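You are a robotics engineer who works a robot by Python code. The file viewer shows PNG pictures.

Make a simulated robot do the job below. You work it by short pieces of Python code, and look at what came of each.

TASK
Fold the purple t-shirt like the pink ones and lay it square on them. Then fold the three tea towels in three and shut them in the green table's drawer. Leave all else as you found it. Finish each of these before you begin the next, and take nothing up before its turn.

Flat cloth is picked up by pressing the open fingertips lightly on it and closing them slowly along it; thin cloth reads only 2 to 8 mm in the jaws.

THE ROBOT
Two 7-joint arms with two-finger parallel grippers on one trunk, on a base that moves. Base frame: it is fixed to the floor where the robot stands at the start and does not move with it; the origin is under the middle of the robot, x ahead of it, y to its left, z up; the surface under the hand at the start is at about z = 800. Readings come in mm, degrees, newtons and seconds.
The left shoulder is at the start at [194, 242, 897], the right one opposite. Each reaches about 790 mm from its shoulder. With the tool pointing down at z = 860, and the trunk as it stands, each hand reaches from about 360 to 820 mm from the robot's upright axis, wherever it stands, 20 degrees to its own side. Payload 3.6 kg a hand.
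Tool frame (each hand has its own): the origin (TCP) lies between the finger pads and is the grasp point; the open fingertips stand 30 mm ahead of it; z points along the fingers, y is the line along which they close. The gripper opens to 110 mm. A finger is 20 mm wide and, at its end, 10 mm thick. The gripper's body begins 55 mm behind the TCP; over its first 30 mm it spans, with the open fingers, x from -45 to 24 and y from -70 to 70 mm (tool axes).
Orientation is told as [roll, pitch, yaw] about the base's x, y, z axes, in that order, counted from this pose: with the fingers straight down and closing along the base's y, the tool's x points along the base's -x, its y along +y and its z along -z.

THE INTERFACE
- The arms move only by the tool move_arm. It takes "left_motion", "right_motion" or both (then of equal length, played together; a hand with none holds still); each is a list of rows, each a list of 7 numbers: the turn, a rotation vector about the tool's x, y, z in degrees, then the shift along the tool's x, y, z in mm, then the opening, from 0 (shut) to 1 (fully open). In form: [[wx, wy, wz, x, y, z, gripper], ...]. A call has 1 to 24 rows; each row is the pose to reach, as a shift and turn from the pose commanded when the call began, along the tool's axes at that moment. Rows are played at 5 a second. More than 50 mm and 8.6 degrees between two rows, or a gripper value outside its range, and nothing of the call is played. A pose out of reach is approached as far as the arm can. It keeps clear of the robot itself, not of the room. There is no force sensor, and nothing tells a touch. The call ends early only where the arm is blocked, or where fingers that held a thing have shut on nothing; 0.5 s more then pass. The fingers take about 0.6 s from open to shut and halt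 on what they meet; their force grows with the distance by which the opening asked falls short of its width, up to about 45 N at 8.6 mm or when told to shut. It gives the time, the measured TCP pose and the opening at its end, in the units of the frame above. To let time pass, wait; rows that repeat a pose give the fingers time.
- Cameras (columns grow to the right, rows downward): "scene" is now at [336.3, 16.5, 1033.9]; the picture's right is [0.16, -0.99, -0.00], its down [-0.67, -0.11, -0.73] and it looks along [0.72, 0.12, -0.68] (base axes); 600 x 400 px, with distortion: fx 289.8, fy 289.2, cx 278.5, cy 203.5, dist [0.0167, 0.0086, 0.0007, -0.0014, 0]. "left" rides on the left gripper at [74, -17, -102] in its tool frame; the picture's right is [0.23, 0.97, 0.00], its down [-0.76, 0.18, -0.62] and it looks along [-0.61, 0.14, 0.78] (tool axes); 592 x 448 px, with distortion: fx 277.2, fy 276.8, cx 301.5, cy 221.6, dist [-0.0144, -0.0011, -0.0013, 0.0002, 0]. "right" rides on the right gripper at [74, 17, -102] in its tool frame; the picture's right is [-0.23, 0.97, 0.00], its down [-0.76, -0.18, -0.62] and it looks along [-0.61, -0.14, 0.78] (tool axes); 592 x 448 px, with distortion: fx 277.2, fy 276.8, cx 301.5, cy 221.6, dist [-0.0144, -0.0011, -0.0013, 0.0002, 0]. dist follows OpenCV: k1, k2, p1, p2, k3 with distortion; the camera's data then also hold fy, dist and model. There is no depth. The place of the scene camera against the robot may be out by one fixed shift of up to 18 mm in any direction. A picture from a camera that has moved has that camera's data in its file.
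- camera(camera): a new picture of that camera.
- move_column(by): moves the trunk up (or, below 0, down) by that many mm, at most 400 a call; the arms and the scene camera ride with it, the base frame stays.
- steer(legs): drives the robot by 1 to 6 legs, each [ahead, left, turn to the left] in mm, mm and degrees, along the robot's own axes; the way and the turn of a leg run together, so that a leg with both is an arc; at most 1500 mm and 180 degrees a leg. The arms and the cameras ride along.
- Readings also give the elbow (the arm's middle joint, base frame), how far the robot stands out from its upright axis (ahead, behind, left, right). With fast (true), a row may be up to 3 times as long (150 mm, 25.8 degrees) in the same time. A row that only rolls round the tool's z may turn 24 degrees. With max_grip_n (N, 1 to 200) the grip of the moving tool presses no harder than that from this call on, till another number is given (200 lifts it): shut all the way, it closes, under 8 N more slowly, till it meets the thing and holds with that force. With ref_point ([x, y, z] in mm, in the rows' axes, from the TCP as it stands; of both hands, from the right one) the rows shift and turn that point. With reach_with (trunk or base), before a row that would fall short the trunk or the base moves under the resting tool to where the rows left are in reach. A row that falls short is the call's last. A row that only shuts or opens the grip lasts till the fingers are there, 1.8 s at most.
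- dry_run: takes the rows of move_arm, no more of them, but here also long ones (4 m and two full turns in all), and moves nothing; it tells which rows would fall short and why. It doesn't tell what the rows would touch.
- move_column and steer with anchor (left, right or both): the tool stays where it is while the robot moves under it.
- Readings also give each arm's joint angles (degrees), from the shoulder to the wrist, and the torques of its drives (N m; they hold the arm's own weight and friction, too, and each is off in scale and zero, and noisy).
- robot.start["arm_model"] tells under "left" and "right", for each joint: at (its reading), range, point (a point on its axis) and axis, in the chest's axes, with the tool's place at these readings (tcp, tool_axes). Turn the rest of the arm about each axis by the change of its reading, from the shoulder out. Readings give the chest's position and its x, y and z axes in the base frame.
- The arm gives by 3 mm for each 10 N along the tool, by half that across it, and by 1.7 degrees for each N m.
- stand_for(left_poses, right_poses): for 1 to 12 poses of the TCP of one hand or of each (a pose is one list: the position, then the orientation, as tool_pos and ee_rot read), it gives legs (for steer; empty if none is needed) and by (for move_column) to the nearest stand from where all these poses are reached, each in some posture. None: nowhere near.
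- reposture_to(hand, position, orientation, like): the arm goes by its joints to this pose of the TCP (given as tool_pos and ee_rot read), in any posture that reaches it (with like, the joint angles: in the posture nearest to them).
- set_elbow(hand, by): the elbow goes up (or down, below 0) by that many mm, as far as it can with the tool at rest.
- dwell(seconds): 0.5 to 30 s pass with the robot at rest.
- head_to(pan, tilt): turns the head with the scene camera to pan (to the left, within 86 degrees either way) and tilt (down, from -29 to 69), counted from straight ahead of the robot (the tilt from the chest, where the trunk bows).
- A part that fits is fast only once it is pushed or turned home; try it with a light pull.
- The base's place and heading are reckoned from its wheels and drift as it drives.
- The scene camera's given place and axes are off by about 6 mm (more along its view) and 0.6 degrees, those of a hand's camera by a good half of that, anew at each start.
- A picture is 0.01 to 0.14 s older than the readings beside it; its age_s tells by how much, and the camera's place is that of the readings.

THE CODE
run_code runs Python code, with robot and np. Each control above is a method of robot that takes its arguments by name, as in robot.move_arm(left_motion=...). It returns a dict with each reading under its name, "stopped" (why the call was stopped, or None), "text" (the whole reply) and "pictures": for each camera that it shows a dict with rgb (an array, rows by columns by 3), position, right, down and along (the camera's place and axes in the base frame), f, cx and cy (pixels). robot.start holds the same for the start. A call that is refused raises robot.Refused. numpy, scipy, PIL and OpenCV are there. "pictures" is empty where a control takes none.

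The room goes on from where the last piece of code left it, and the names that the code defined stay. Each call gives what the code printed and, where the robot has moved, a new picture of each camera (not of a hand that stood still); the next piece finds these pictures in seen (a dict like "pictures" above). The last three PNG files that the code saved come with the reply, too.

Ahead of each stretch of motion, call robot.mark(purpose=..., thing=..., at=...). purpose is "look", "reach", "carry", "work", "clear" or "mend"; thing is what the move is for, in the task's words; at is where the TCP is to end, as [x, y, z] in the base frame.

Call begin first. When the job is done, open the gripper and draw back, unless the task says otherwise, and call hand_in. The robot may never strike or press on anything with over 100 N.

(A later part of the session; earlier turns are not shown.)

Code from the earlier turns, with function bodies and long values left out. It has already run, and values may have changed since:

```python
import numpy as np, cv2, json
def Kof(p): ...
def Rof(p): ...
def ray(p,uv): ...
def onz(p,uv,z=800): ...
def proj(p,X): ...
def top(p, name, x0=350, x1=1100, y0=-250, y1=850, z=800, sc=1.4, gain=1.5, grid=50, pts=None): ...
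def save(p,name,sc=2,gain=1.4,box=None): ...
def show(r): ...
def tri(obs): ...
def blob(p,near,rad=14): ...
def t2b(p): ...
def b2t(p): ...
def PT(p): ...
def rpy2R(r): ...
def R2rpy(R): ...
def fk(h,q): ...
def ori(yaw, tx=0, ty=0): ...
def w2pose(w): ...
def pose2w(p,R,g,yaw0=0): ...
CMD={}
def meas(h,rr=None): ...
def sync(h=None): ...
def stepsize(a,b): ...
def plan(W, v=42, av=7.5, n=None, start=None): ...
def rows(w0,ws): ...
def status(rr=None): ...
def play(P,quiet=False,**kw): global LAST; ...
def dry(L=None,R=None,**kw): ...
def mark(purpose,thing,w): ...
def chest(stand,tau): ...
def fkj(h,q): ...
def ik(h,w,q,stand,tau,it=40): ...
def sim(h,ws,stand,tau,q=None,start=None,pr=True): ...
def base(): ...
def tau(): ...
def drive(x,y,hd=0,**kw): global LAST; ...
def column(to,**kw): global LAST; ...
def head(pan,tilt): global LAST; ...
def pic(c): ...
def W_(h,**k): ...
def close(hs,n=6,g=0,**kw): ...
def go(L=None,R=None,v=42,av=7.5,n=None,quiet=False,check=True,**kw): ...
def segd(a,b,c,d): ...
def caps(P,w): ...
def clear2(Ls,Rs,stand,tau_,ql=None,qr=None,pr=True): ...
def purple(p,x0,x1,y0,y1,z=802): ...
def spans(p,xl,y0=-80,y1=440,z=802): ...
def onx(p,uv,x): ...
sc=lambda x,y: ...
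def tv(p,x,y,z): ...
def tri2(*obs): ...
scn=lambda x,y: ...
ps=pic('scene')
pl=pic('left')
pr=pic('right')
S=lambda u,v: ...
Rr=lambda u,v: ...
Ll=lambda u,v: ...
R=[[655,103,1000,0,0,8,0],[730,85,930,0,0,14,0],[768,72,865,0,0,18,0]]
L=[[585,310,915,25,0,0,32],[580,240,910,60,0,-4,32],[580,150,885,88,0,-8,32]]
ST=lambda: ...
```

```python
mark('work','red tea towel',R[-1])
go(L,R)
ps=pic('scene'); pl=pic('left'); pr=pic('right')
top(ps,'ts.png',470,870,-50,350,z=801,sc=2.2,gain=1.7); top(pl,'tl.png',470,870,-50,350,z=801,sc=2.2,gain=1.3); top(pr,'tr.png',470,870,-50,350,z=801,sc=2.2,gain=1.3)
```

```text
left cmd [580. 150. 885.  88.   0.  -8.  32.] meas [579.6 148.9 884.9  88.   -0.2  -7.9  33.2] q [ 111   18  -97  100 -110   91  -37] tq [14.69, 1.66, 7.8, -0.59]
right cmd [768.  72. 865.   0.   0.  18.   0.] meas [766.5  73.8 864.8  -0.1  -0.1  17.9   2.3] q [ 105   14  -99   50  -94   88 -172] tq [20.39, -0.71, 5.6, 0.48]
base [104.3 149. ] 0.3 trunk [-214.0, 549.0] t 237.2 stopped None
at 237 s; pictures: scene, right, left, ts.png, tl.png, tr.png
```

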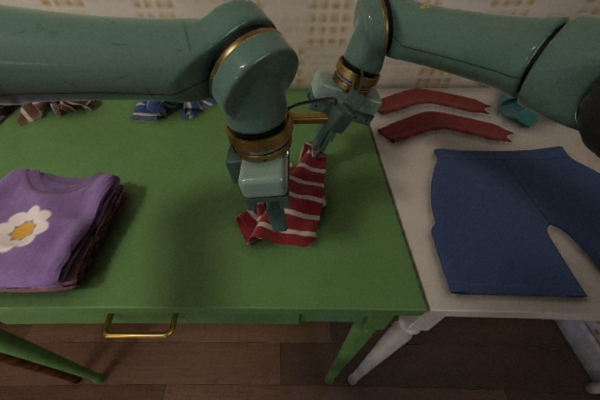

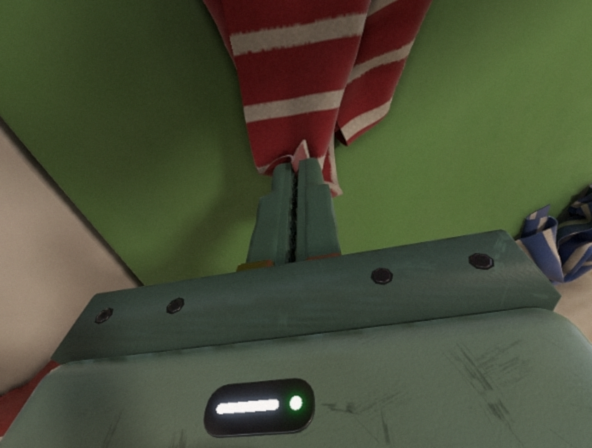

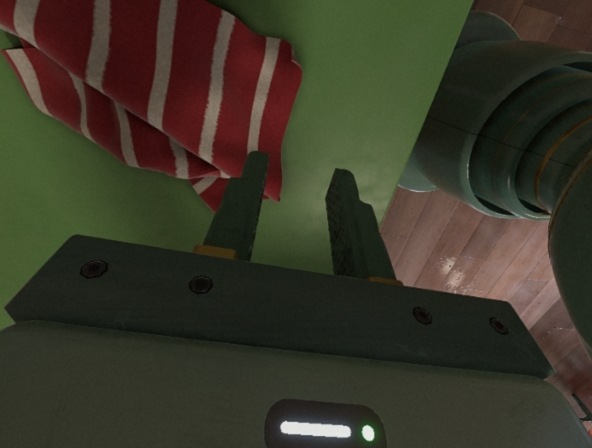

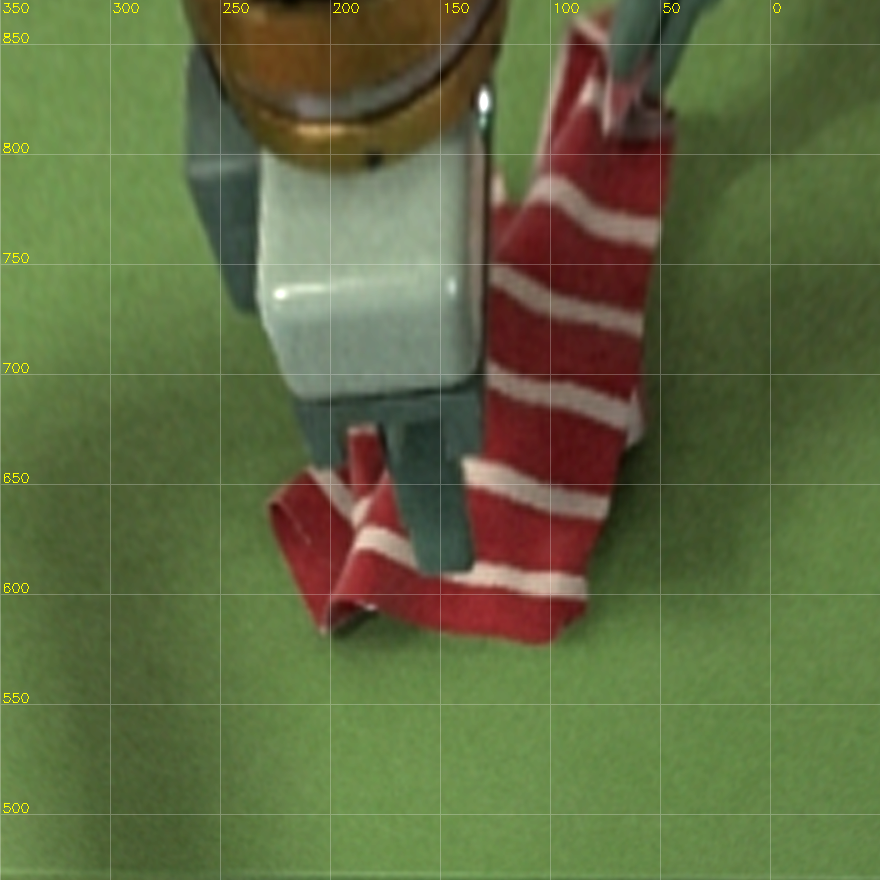

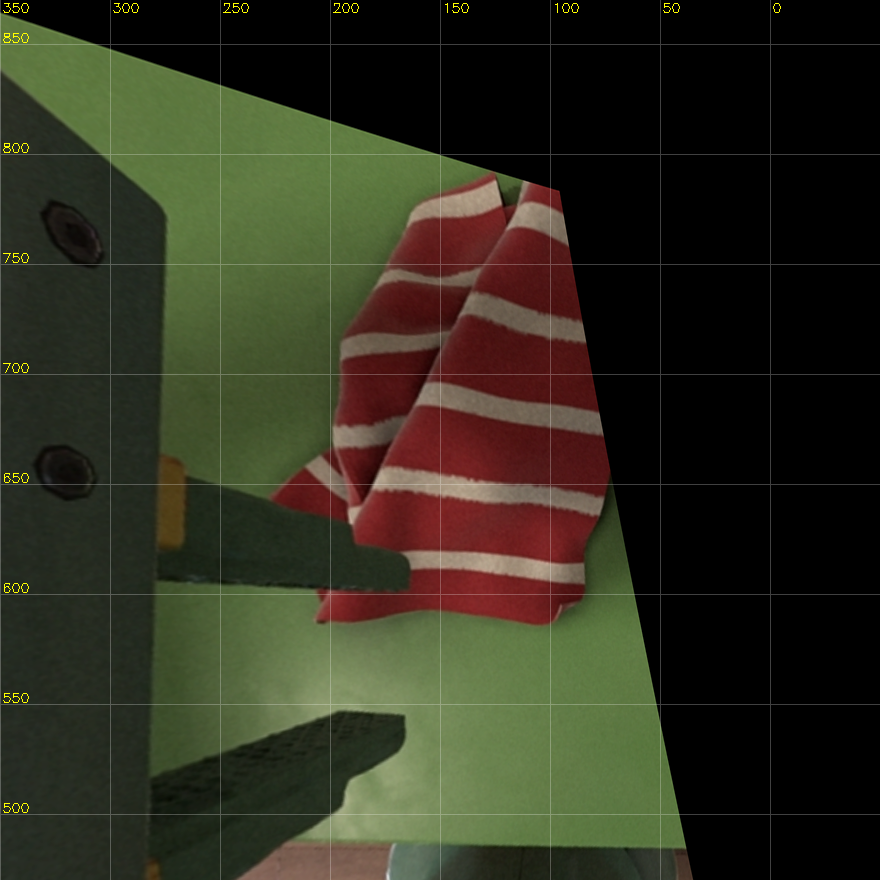

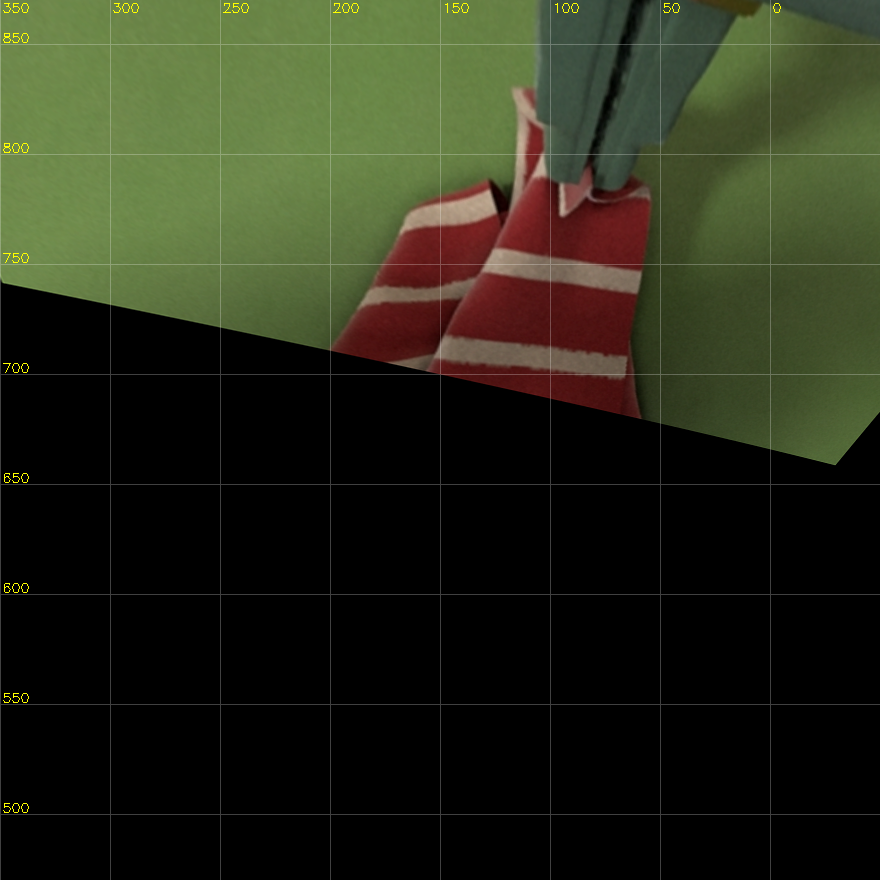

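```python
save(pl,'l.png',6,1.8,box=(170,0,330,130)); save(ps,'s.png',8,2.0,box=(230,180,340,260)); top(pl,'tl.png',560,680,50,170,z=799,sc=7,gain=1.8,grid=10)
```

```text
at 237 s; pictures: l.png, s.png, tl.png
```

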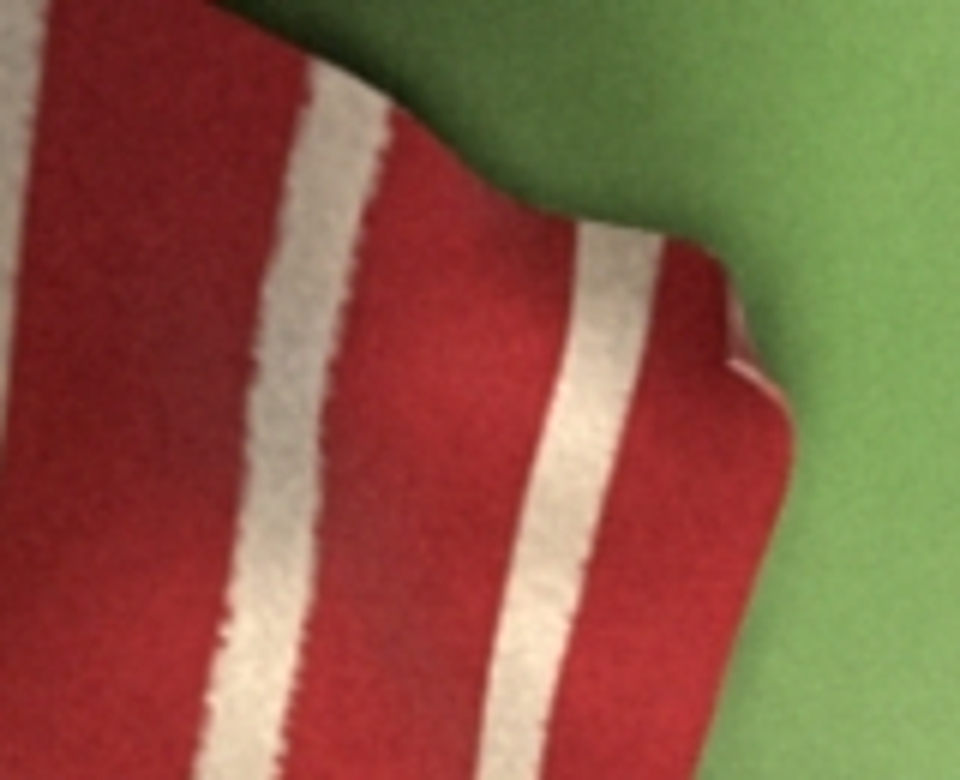

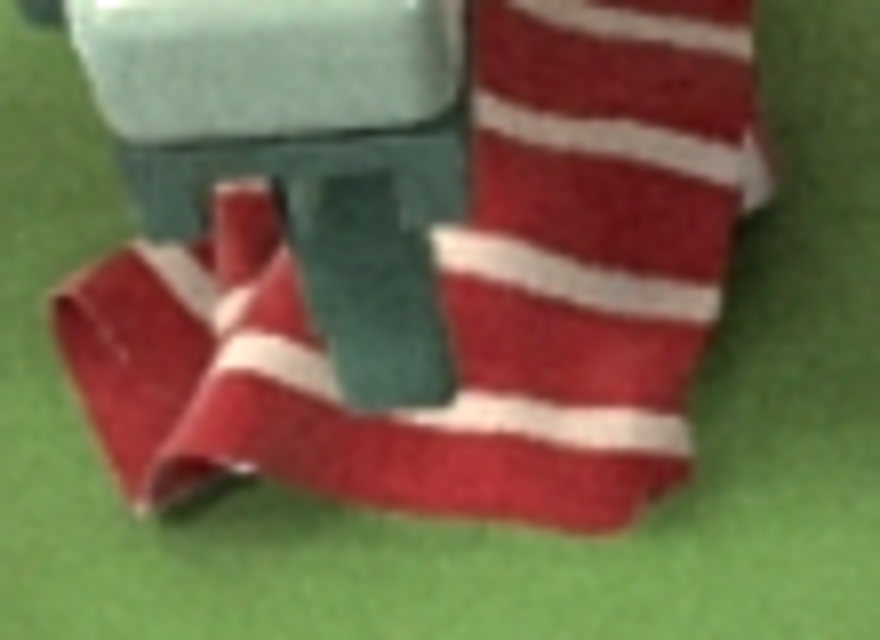

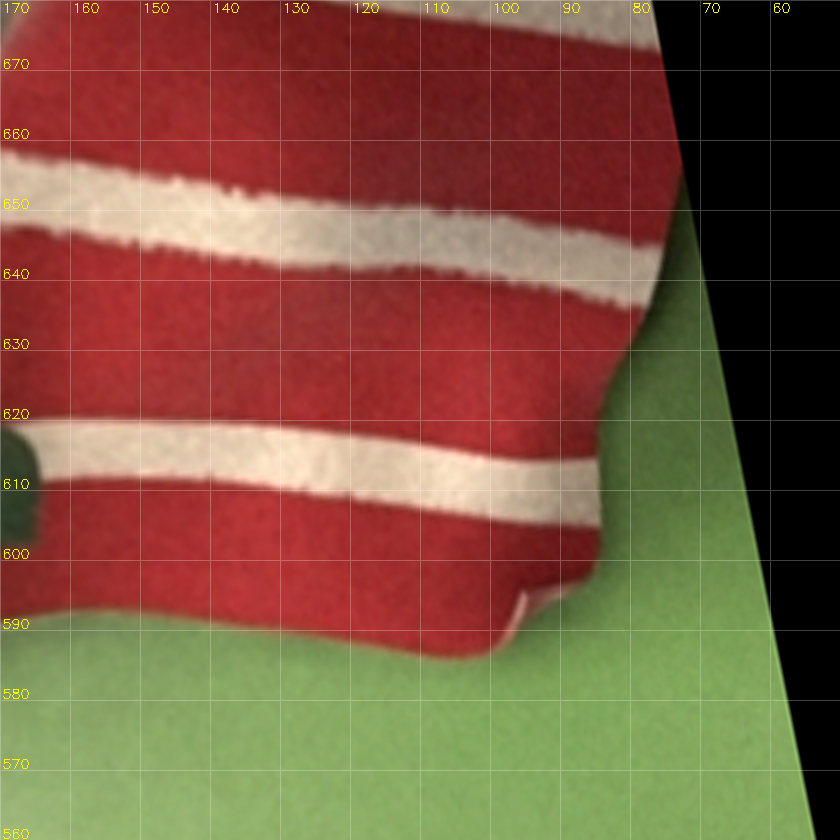

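```python
w=[613,109,794.5,88,0,0,28]
mark('reach','red tea towel',w)
go([[608,115,825,88,0,-1,28],w],[[764,73,853,0,0,18,0],[762,73,848,0,0,18,0]],v=[35,12])
pl=pic('left'); save(pl,'l.png',3,1.8,box=(170,60,420,280))
```

```text
left cmd [613.  109.  794.5  88.    0.   -0.   28. ] meas [612.2 108.5 795.   87.8  -0.2  -0.2  28.1] q [ 104    2 -105   79 -113   89  -42] tq [14.53, 0.89, 6.31, -0.04]
right cmd [762.  73. 848.   0.   0.  18.   0.] meas [761.3  72.5 847.8  -0.1  -0.1  18.    2.3] q [ 104   15  -99   53  -95   86 -171] tq [20.83, -0.39, 5.84, 0.5]
base [104.3 149. ] 0.3 trunk [-214.0, 549.0] t 239.6 stopped None
at 240 s; pictures: scene, right, left, l.png
```

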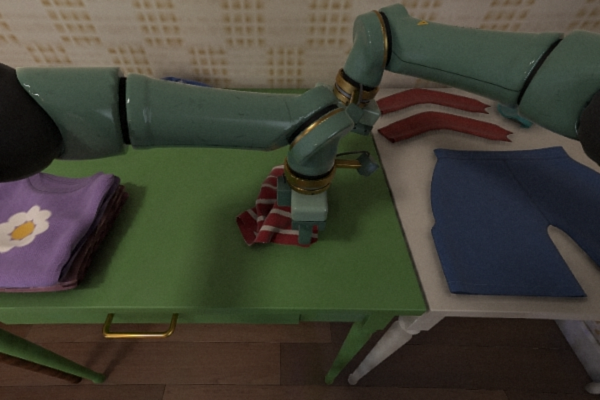

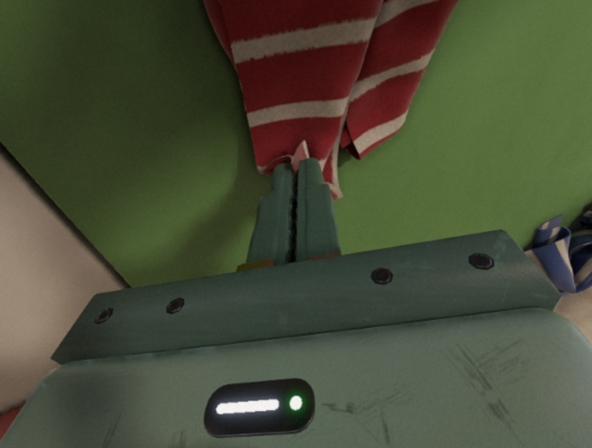

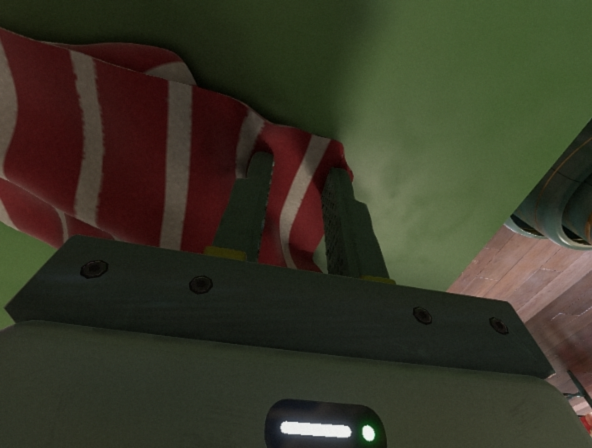

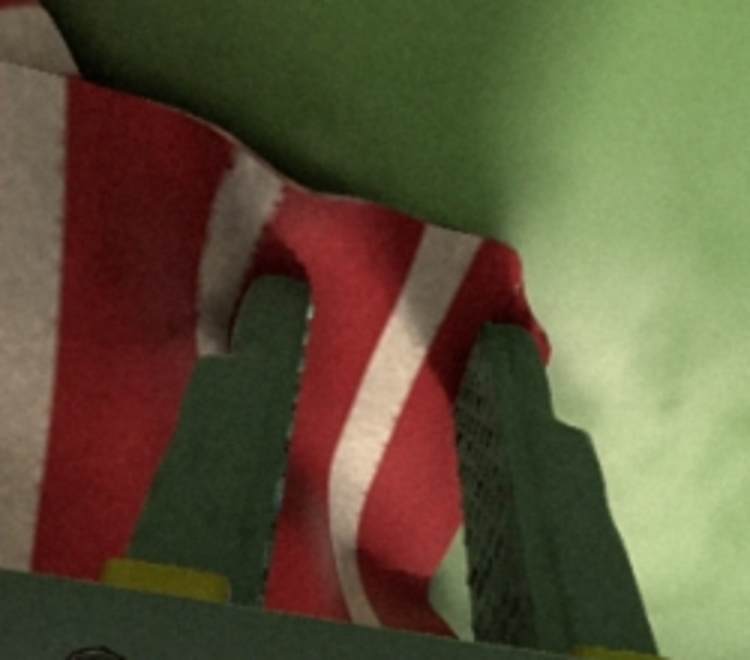

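```python
mark('work','red tea towel',W_('left'))
P={'left':np.array([W_('left',z=793,g=g) for g in (28,23,18,13,8,3,0,0)])}
play(P)
pl=pic('left'); save(pl,'l.png',3,1.8,box=(170,60,420,280))
```

```text
left cmd [613. 109. 793.  88.   0.  -0.   0.] meas [612.6 107.6 795.2  87.8   0.3   0.2   2.1] q [ 104    2 -105   79 -113   89  -42] tq [12.66, 0.55, 5.05, -0.16]
right cmd [762.  73. 848.   0.   0.  18.   0.] meas [761.   72.5 847.9  -0.1  -0.1  18.    2.3] q [ 104   15  -99   53  -95   86 -171] tq [20.32, -0.48, 5.73, 0.61]
base [104.3 149. ] 0.3 trunk [-214.0, 549.0] t 242.1 stopped None
at 242 s; pictures: scene, left, l.png
```

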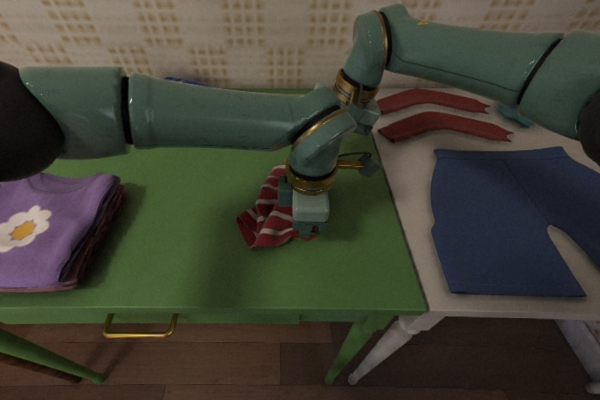

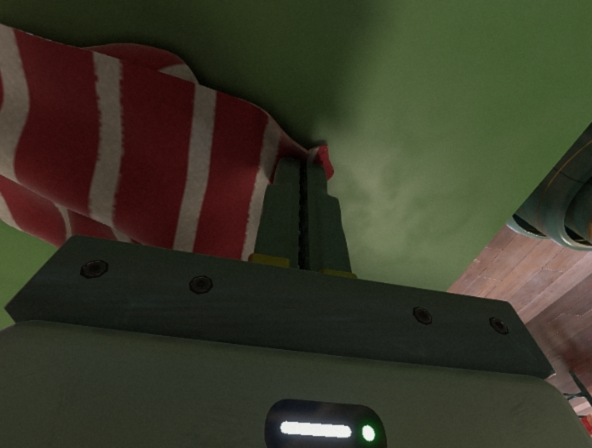

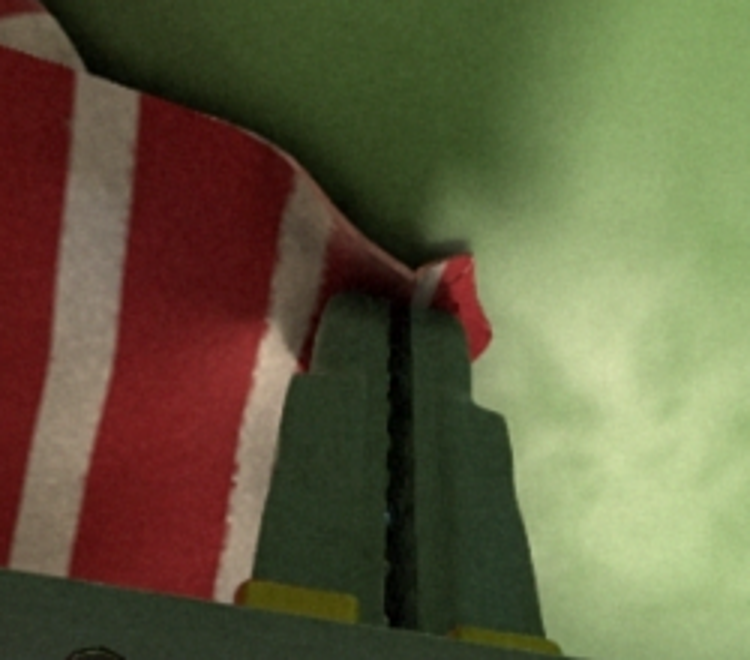

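```python
L=[[622,122,885,72,0,-4,0],[665,148,1010,36,4,-8,0],[735,146,1135,2,10,-11,0]]
R=[[765,44,895,0,0,18,0],[760,14,1010,0,4,15,0],[735,-19,1135,-2,10,11,0]]
clear2(L,R,ST(),214)
sim('left',L,ST(),214,start=CMD['left']); sim('right',R,ST(),214,start=CMD['right'])
P=dry(L,R)
print(np.round(np.linalg.norm(P['left'][:,:3]-P['right'][:,:3],axis=1)))
```

```text
(np.float64(104.3043247956353), np.float64(149.01183788184957), np.float64(0.3000000000000007)) 214 [(0, 2, 44, 205, 484, 555), (0, 5, 39, 202, 506, 544), (1, 11, 35, 152, 584, 537)]
left [622. 122. 885.  72.   0.  -4.] err 0 [ 114    8 -101   84 -107   93  -61] el [ 520.  406. 1141.] reach 484
left [ 665.  148. 1010.   36.    4.   -8.] err 0 [ 126   11  -98   77  -99  100 -110] el [ 500.  426. 1208.] reach 506
left [ 735.  146. 1135.    2.   10.  -11.] err 0 [ 137   -2 -106   39  -90  110 -172] el [ 475.  351. 1257.] reach 585
right [765.  44. 895.   0.   0.  18.] err 2 [ 111   20 -103   57  -90   88 -172] el [ 514. -171. 1125.] reach 555
right [ 760.   14. 1010.    0.    4.   15.] err 5 [ 126   24 -106   62  -90   96 -172] el [ 493. -191. 1195.] reach 544
right [ 735.  -19. 1135.   -2.   10.   11.] err 11 [ 143   26 -111   65  -89  104 -172] el [ 450. -206. 1264.] reach 537
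right hand would fall short: row 2, 3, 4, 5, 6, 7, 8, 9, 10, 11, 12, 13 (row 2: joint 7 at its end (1 is at the shoulder); short by 4.0 mm and 0.0 degrees; another posture of the arm reaches the last pose; with reach_with the robot looks for a place from which the rows are in reach)
[161. 162. 163. 165. 165. 166. 166. 164. 162. 160. 159. 161. 165.]
at 242 s; pictures: scene
```

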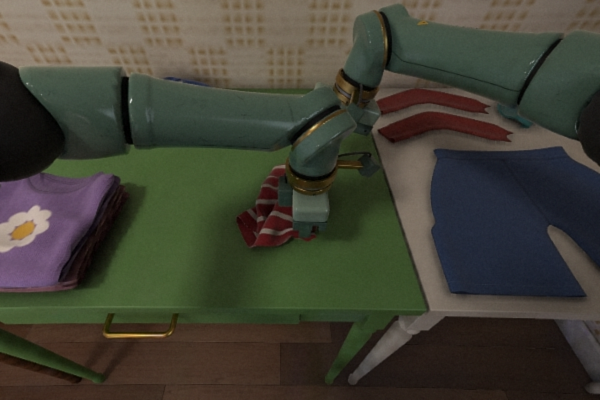

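```python
L=[[618,122,885,72,0,-4,0],[650,148,1010,38,8,-8,0],[725,146,1135,6,20,-11,0]]
R=[[758,44,895,-5,4,17,0],[745,12,1010,-7,12,14,0],[725,-20,1135,-6,20,11,0]]
clear2(L,R,ST(),214)
sim('left',L,ST(),214,start=CMD['left']); sim('right',R,ST(),214,start=CMD['right'])
P=dry(L,R)
print(np.round(np.linalg.norm(P['left'][:,:3]-P['right'][:,:3],axis=1)))
```

```text
(np.float64(104.3043247956353), np.float64(149.01183788184957), np.float64(0.3000000000000007)) 214 [(0, 0, 38, 204, 481, 535), (0, 0, 39, 191, 480, 505), (0, 0, 36, 185, 543, 501)]
left [618. 122. 885.  72.   0.  -4.] err 0 [ 114    8 -100   85 -107   93  -60] el [ 520.  407. 1141.] reach 481
left [ 650.  148. 1010.   38.    8.   -8.] err 0 [ 127   14  -97   86 -102   96 -101] el [ 497.  440. 1212.] reach 480
left [ 725.  146. 1135.    6.   20.  -11.] err 0 [ 137    8  -97   63 -100   99 -148] el [ 475.  405. 1261.] reach 543
right [758.  44. 895.  -5.   4.  17.] err 0 [ 106   24  -90   66 -106   91 -161] el [ 510. -192. 1101.] reach 535
right [ 745.   12. 1010.   -7.   12.   14.] err 0 [ 120   31  -93   77 -106   96 -155] el [ 484. -228. 1171.] reach 505
right [ 725.  -20. 1135.   -6.   20.   11.] err 0 [ 137   34  -97   79 -104  103 -160] el [ 445. -242. 1242.] reach 501
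every row is in reach
[160. 159. 161. 162. 164. 166. 167. 166. 164. 162. 161. 162. 166.]
at 242 s; pictures: scene
```

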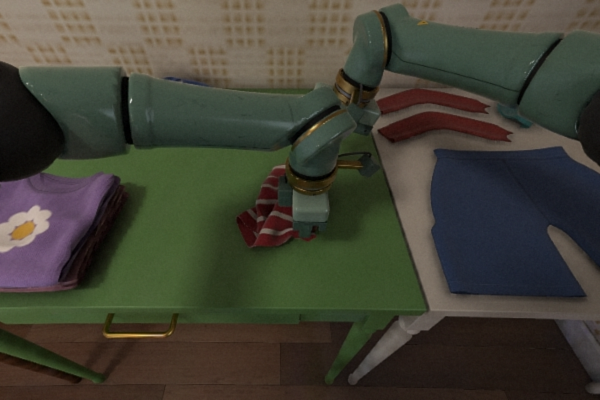

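```python
mark('work','red tea towel',L[-1])
go(L,R,v=40)
ps=pic('scene'); save(ps,'s.png',3,1.6,box=(170,0,470,260))
```

```text
left cmd [ 725.  146. 1135.    6.   20.  -11.    0.] meas [ 723.5  144.7 1135.5    5.9   20.   -11.     2.1] q [ 137    7  -98   62 -100   98 -149] tq [15.37, 2.26, 5.62, -3.35]
right cmd [ 725.  -20. 1135.   -6.   20.   11.    0.] meas [ 724.2  -21.3 1135.1   -6.    19.8   11.3    2.3] q [ 138   33 -100   77 -101  100 -160] tq [16.0, -1.76, 6.35, -1.02]
base [104.3 149. ] 0.3 trunk [-214.0, 549.0] t 245.9 stopped None
at 246 s; pictures: scene, right, left, s.png
```

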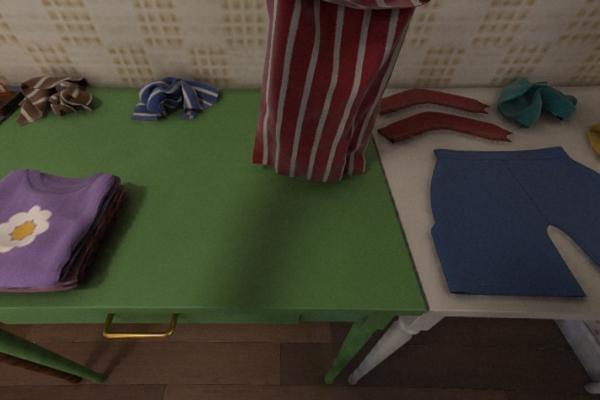

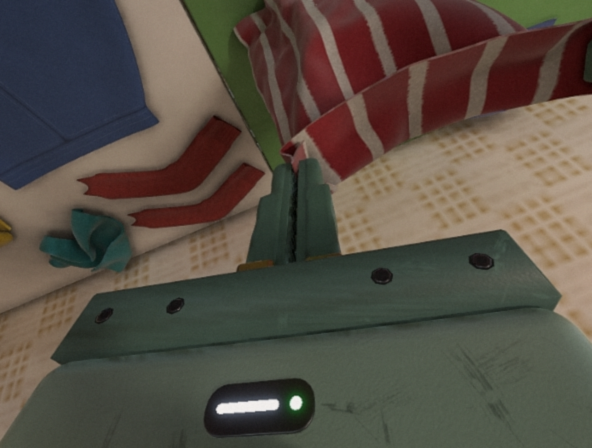

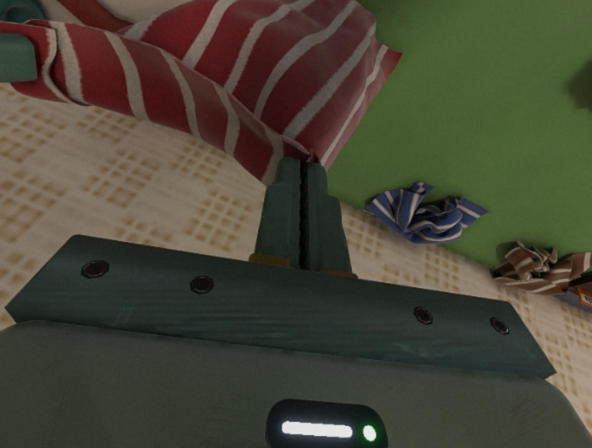

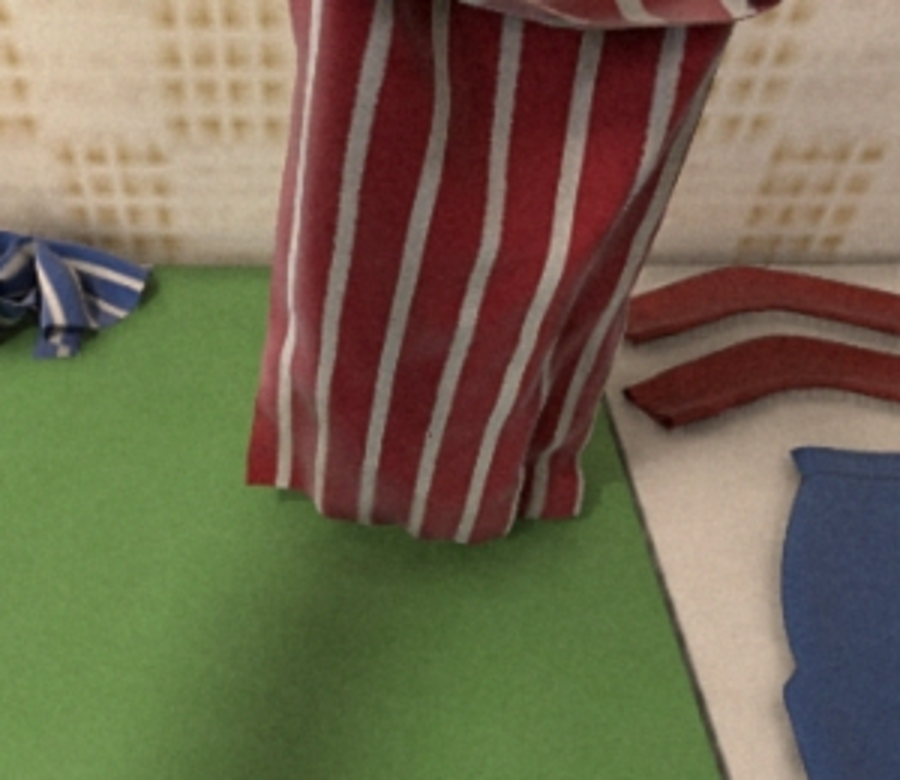

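```python
pl=pic('left'); pr=pic('right')
save(pl,'l.png',2.8,1.5,box=(0,0,420,220)); save(pr,'r.png',2.8,1.5,box=(200,0,592,220))
S=lambda u,v:(170+u/3,v/3)
print(tri([(ps,S(247,484)),(pl,(402,53))]))
for u,v in [(247,484),(283,488),(320,513),(365,523),(417,537),(465,543),(518,520),(537,518),(580,515)]: print(onz(ps,S(u,v),805))
```

```text
(array([763.1, 203.2, 828.7]), [0.1, 0.1])
[789.6 206.3 805. ]
[785.3 180.1 805. ]
[759.4 153.3 805. ]
[749.4 121.9 805. ]
[735.8  86.7 805. ]
[730.1  54.4 805. ]
[752.6  15.2 805. ]
[754.6   1.6 805. ]
[757.7 -28.9 805. ]
at 249 s; pictures: l.png, r.png
```

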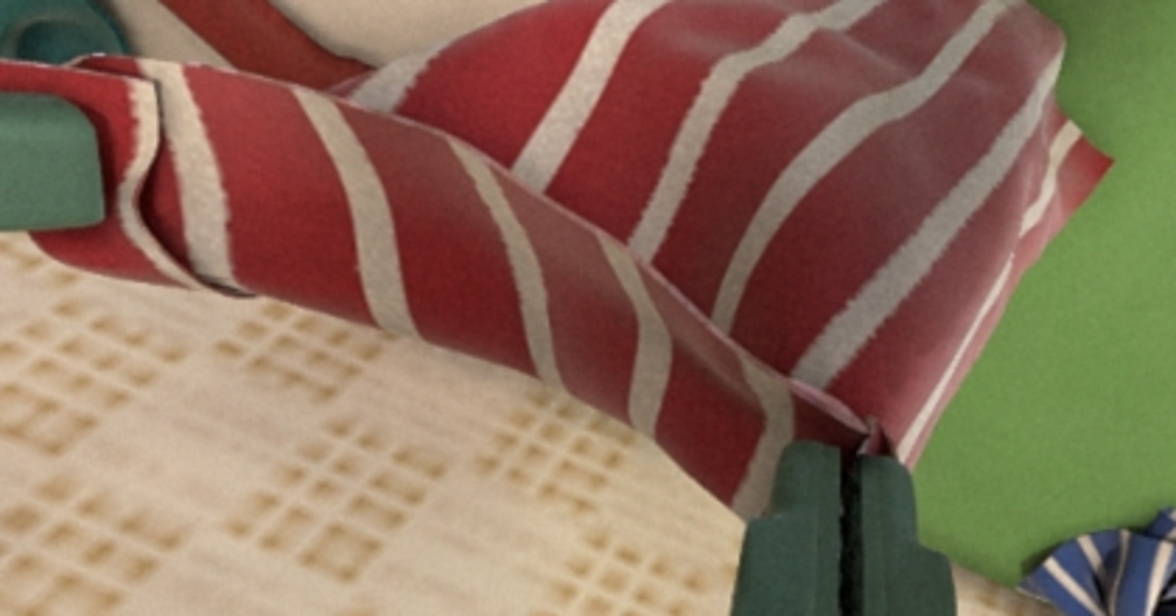

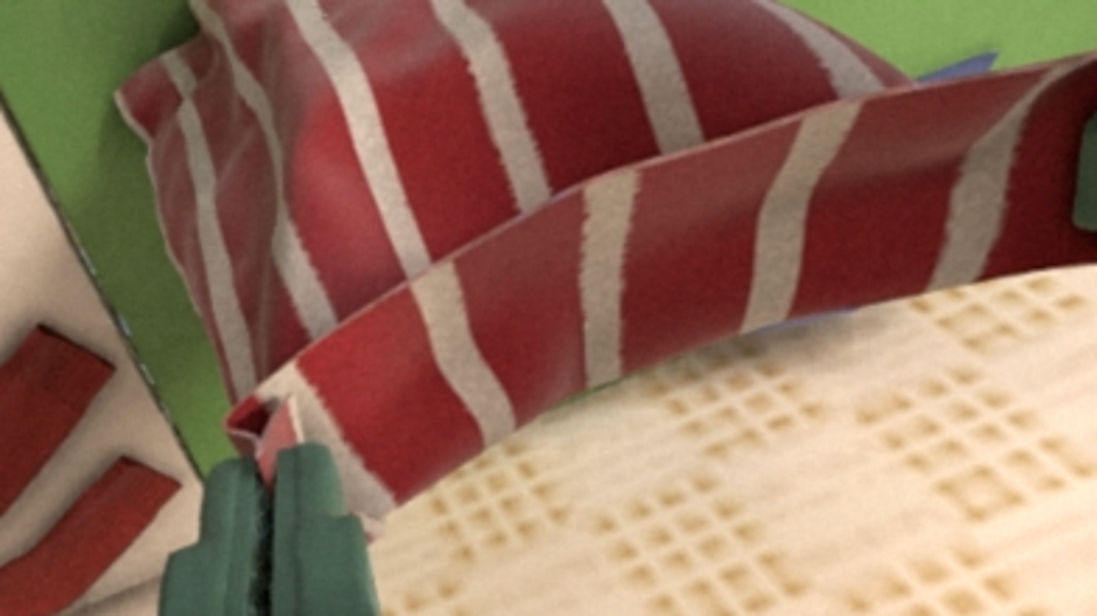

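```python
L=[[780,170,1122,6,26,-10,0]]; R=[[780,-26,1122,-6,26,10,0]]
mark('work','red tea towel',L[-1])
go(L,R,v=18)
ps=pic('scene'); save(ps,'s.png',3,1.6,box=(170,0,470,260))
pl=pic('left'); pr=pic('right')
save(pl,'l.png',2.5,1.5,box=(0,0,420,220)); save(pr,'r.png',2.5,1.5,box=(200,0,592,220))
```

```text
left cmd [ 780.  170. 1122.    6.   26.  -10.    0.] meas [ 779.3  167.2 1122.3    5.5   26.1  -10.1    2.1] q [ 133    7 -100   56 -103   92 -152] tq [16.39, 4.14, 4.59, -3.09]
right cmd [ 780.  -26. 1122.   -6.   26.   10.    0.] meas [ 779.8  -25.7 1122.    -5.8   25.9   10.5    2.3] q [ 134   30 -100   70 -104   93 -162] tq [16.68, -0.63, 5.46, -1.82]
base [104.3 149. ] 0.3 trunk [-214.0, 549.0] t 249.8 stopped None
at 251 s; pictures: scene, right, left, s.png, l.png, r.png
```

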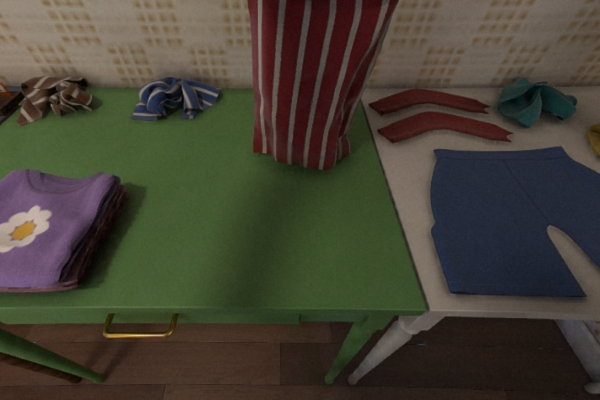

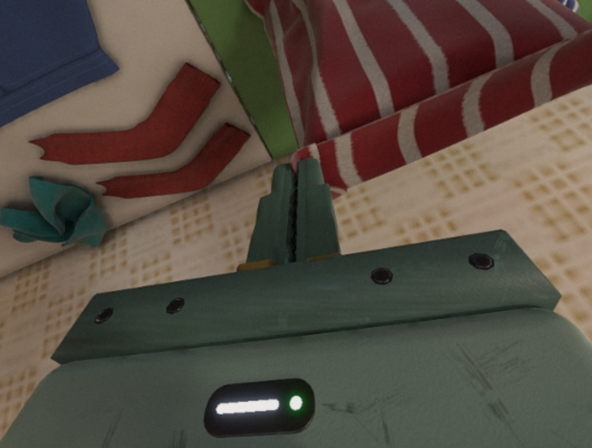

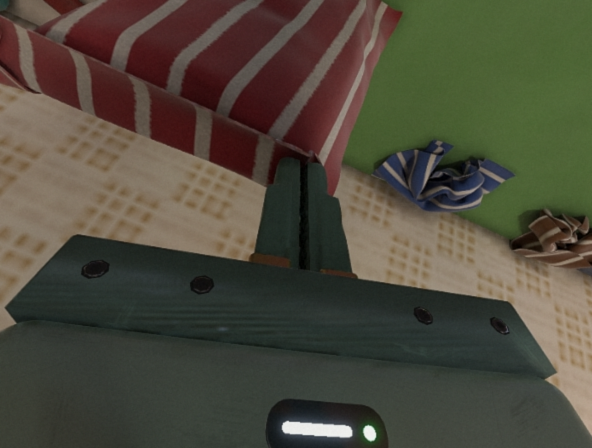

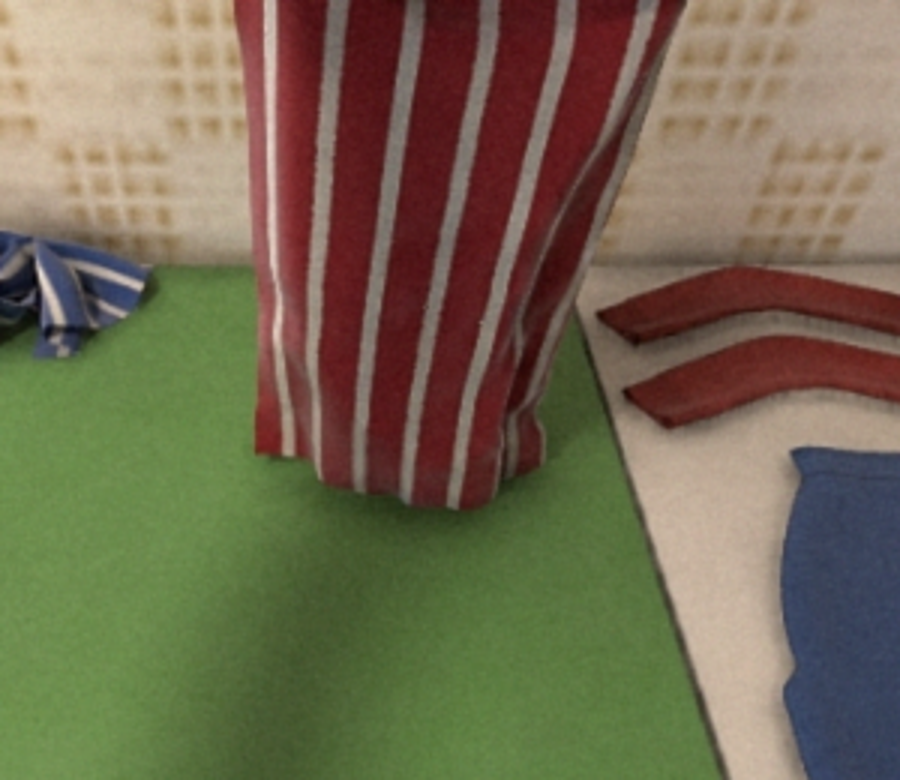

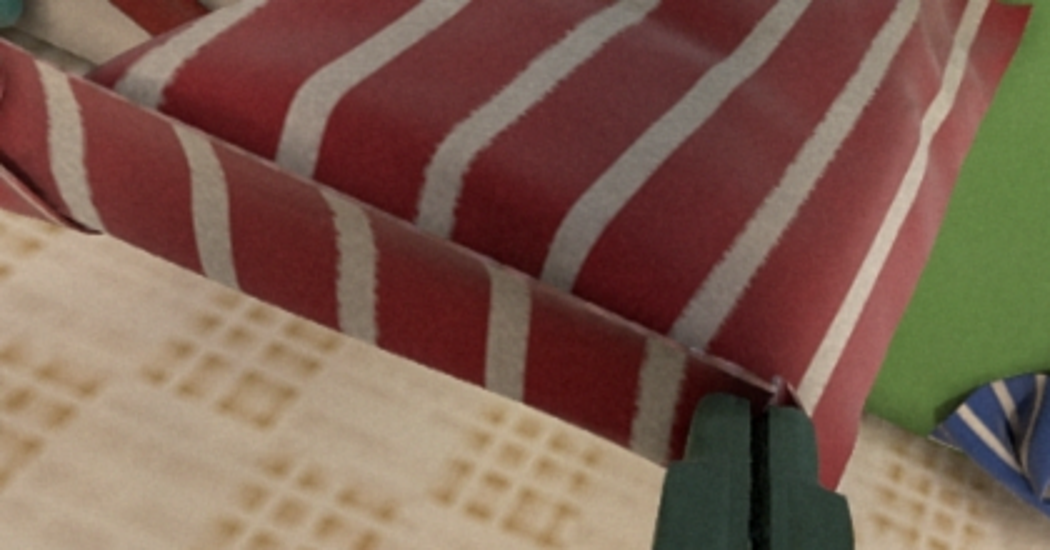

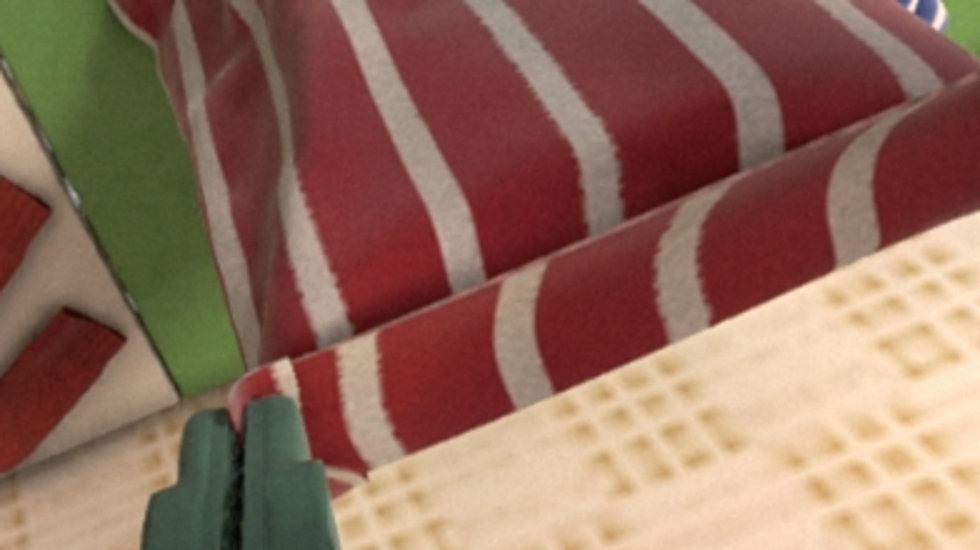

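```python
def pair(x,z,tx,yl,yr,yaw=6,ty=10,g=0): return [x,yl,z,yaw,tx,-ty,g],[x,yr,z,-yaw,tx,ty,g]
def pairs(lst,yl,yr,**k):
    o=[pair(*a,yl,yr,**k) for a in lst]; return [a for a,b in o],[b for a,b in o]
L,R=pairs([(690,1126,18),(612,1120,10),(630,1098,10),(660,1080,12),(750,990,18),(838,905,24)],172,-19)
clear2(L,R,ST(),214)
P=dry(L,R)
```

```text
(np.float64(104.3043247956353), np.float64(149.01183788184957), np.float64(0.3000000000000007)) 214 [(0, 0, 58, 195, 509, 475), (0, 0, 58, 135, 471, 434), (0, 0, 58, 153, 475, 438), (0, 0, 58, 180, 485, 449), (0, 0, 58, 228, 516, 482), (0, 0, 57, 227, 569, 538)]
every row is in reach
at 251 s; pictures: scene
```

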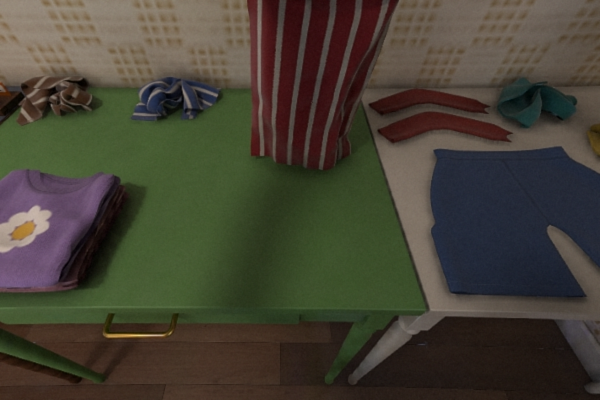

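```python
mark('work','red tea towel',L[-1])
go(L,R,v=[35,30,18,22,36,36])
ps=pic('scene'); top(ps,'ts.png',520,920,-100,300,z=801,sc=2.2,gain=1.7)
```

```text
left cmd [838. 172. 905.   6.  24. -10.   0.] meas [837.4 171.4 905.4   6.1  24.   -9.9   2.1] q [ 110    4 -103   48 -107   71 -147] tq [18.26, 1.28, 5.27, -1.9]
right cmd [838. -19. 905.  -6.  24.  10.   0.] meas [837.3 -19.1 904.6  -6.   23.9  10.3   2.3] q [ 110   26 -101   63 -108   71 -155] tq [20.19, -0.21, 6.3, -0.07]
base [104.3 149. ] 0.3 trunk [-214.0, 549.0] t 256.1 stopped None
at 256 s; pictures: scene, right, left, ts.png
```

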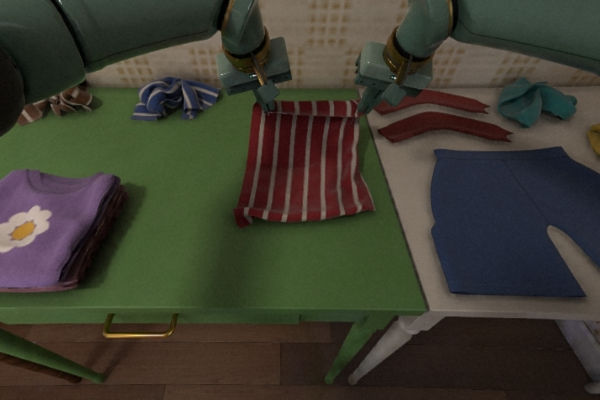

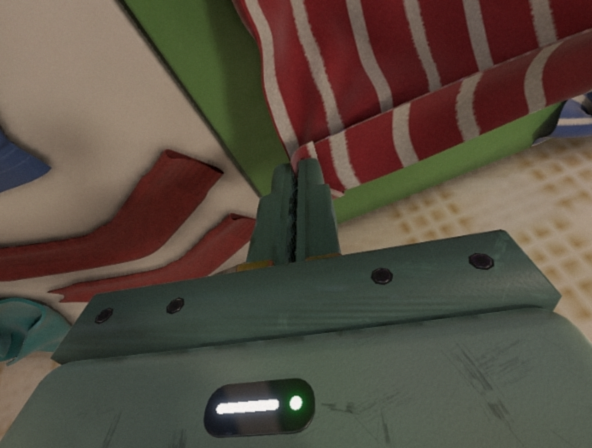

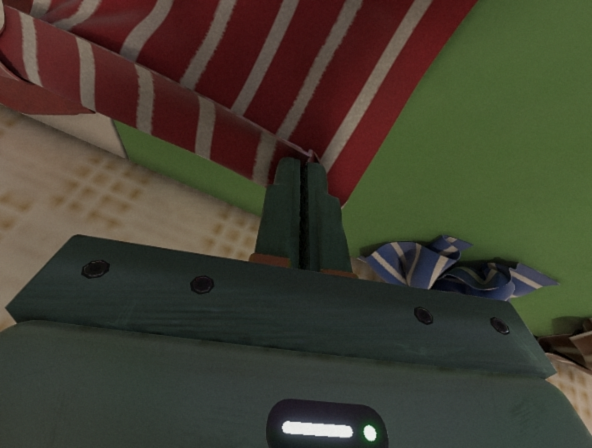

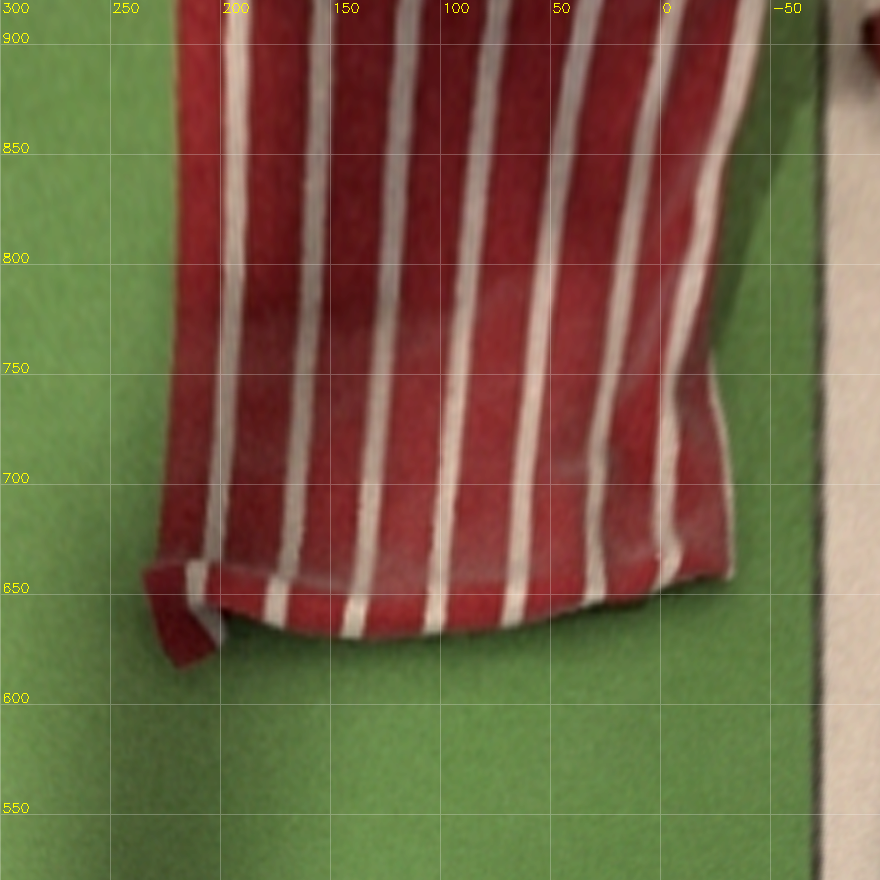

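```python
save(ps,'s.png',7,2.0,box=(222,95,390,240))
```

```text
at 256 s; pictures: s.png
```

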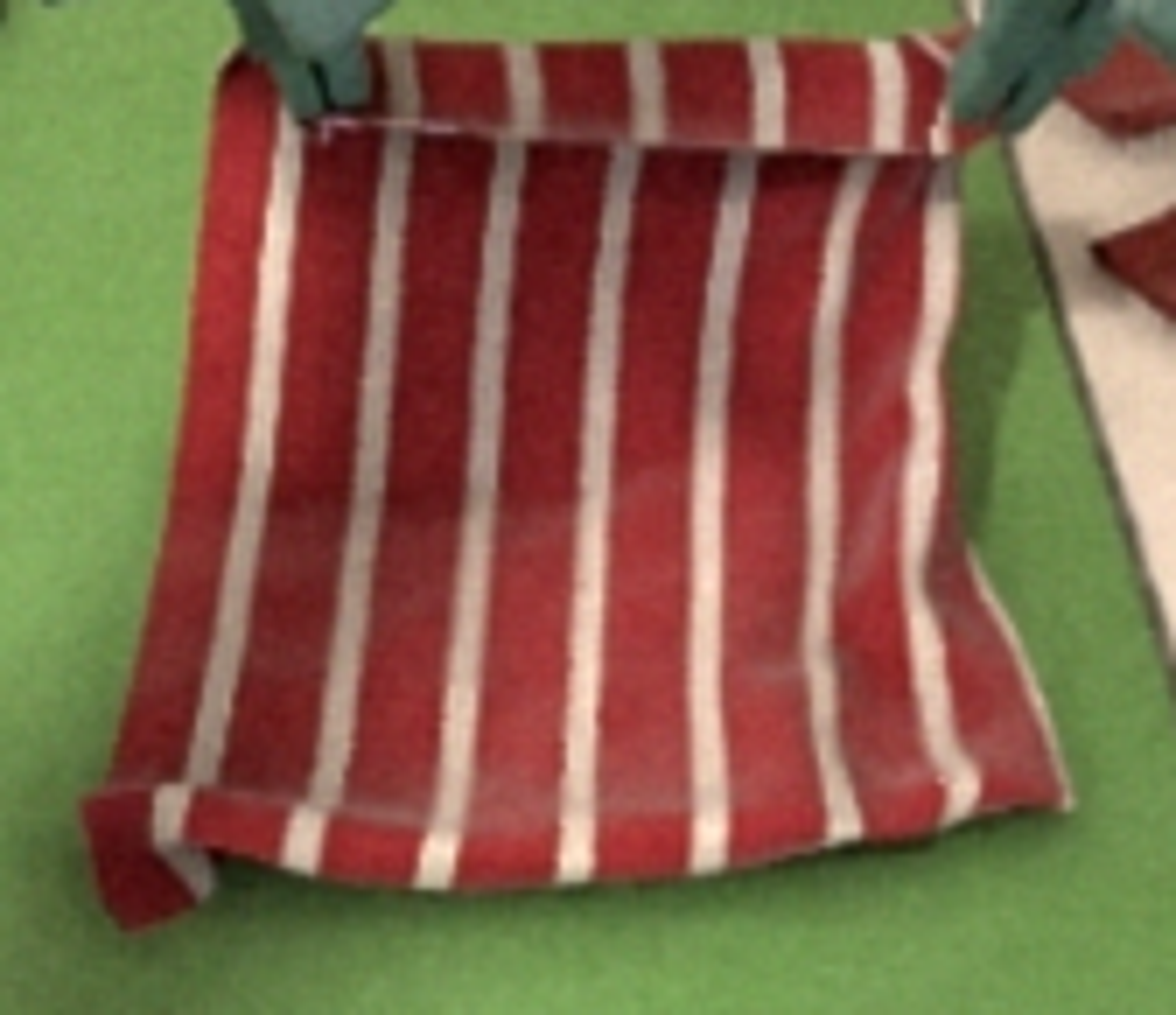

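```python
L=[[850,172,880,6,24,-10,0],[806,175,848,6,16,-9,0],[756,178,811,6,10,-8,0]]
R=[[850,-19,882,-6,24,10,0],[804,-16,851,-6,16,9,0],[752,-13,815,-6,10,8,0]]
mark('work','red tea towel',L[-1])
go(L,R,v=[16,22,20])
ps=pic('scene'); top(ps,'ts.png',520,920,-100,300,z=803,sc=2.2,gain=1.7); save(ps,'s.png',6,2.0,box=(215,100,400,240))
```

```text
left cmd [756. 178. 811.   6.  10.  -8.   0.] meas [755.2 177.1 811.9   6.1  10.   -8.1   2.1] q [ 104    8 -106   61 -106   75 -142] tq [17.28, 0.63, 6.5, -1.61]
right cmd [752. -13. 815.  -6.  10.   8.   0.] meas [751.6 -13.2 814.4  -6.1   9.7   7.9   2.3] q [ 105   29 -105   74 -107   75 -150] tq [19.2, 0.28, 6.36, 0.62]
base [104.3 149. ] 0.3 trunk [-214.0, 549.0] t 258.5 stopped None
at 259 s; pictures: scene, right, left, ts.png, s.png
```

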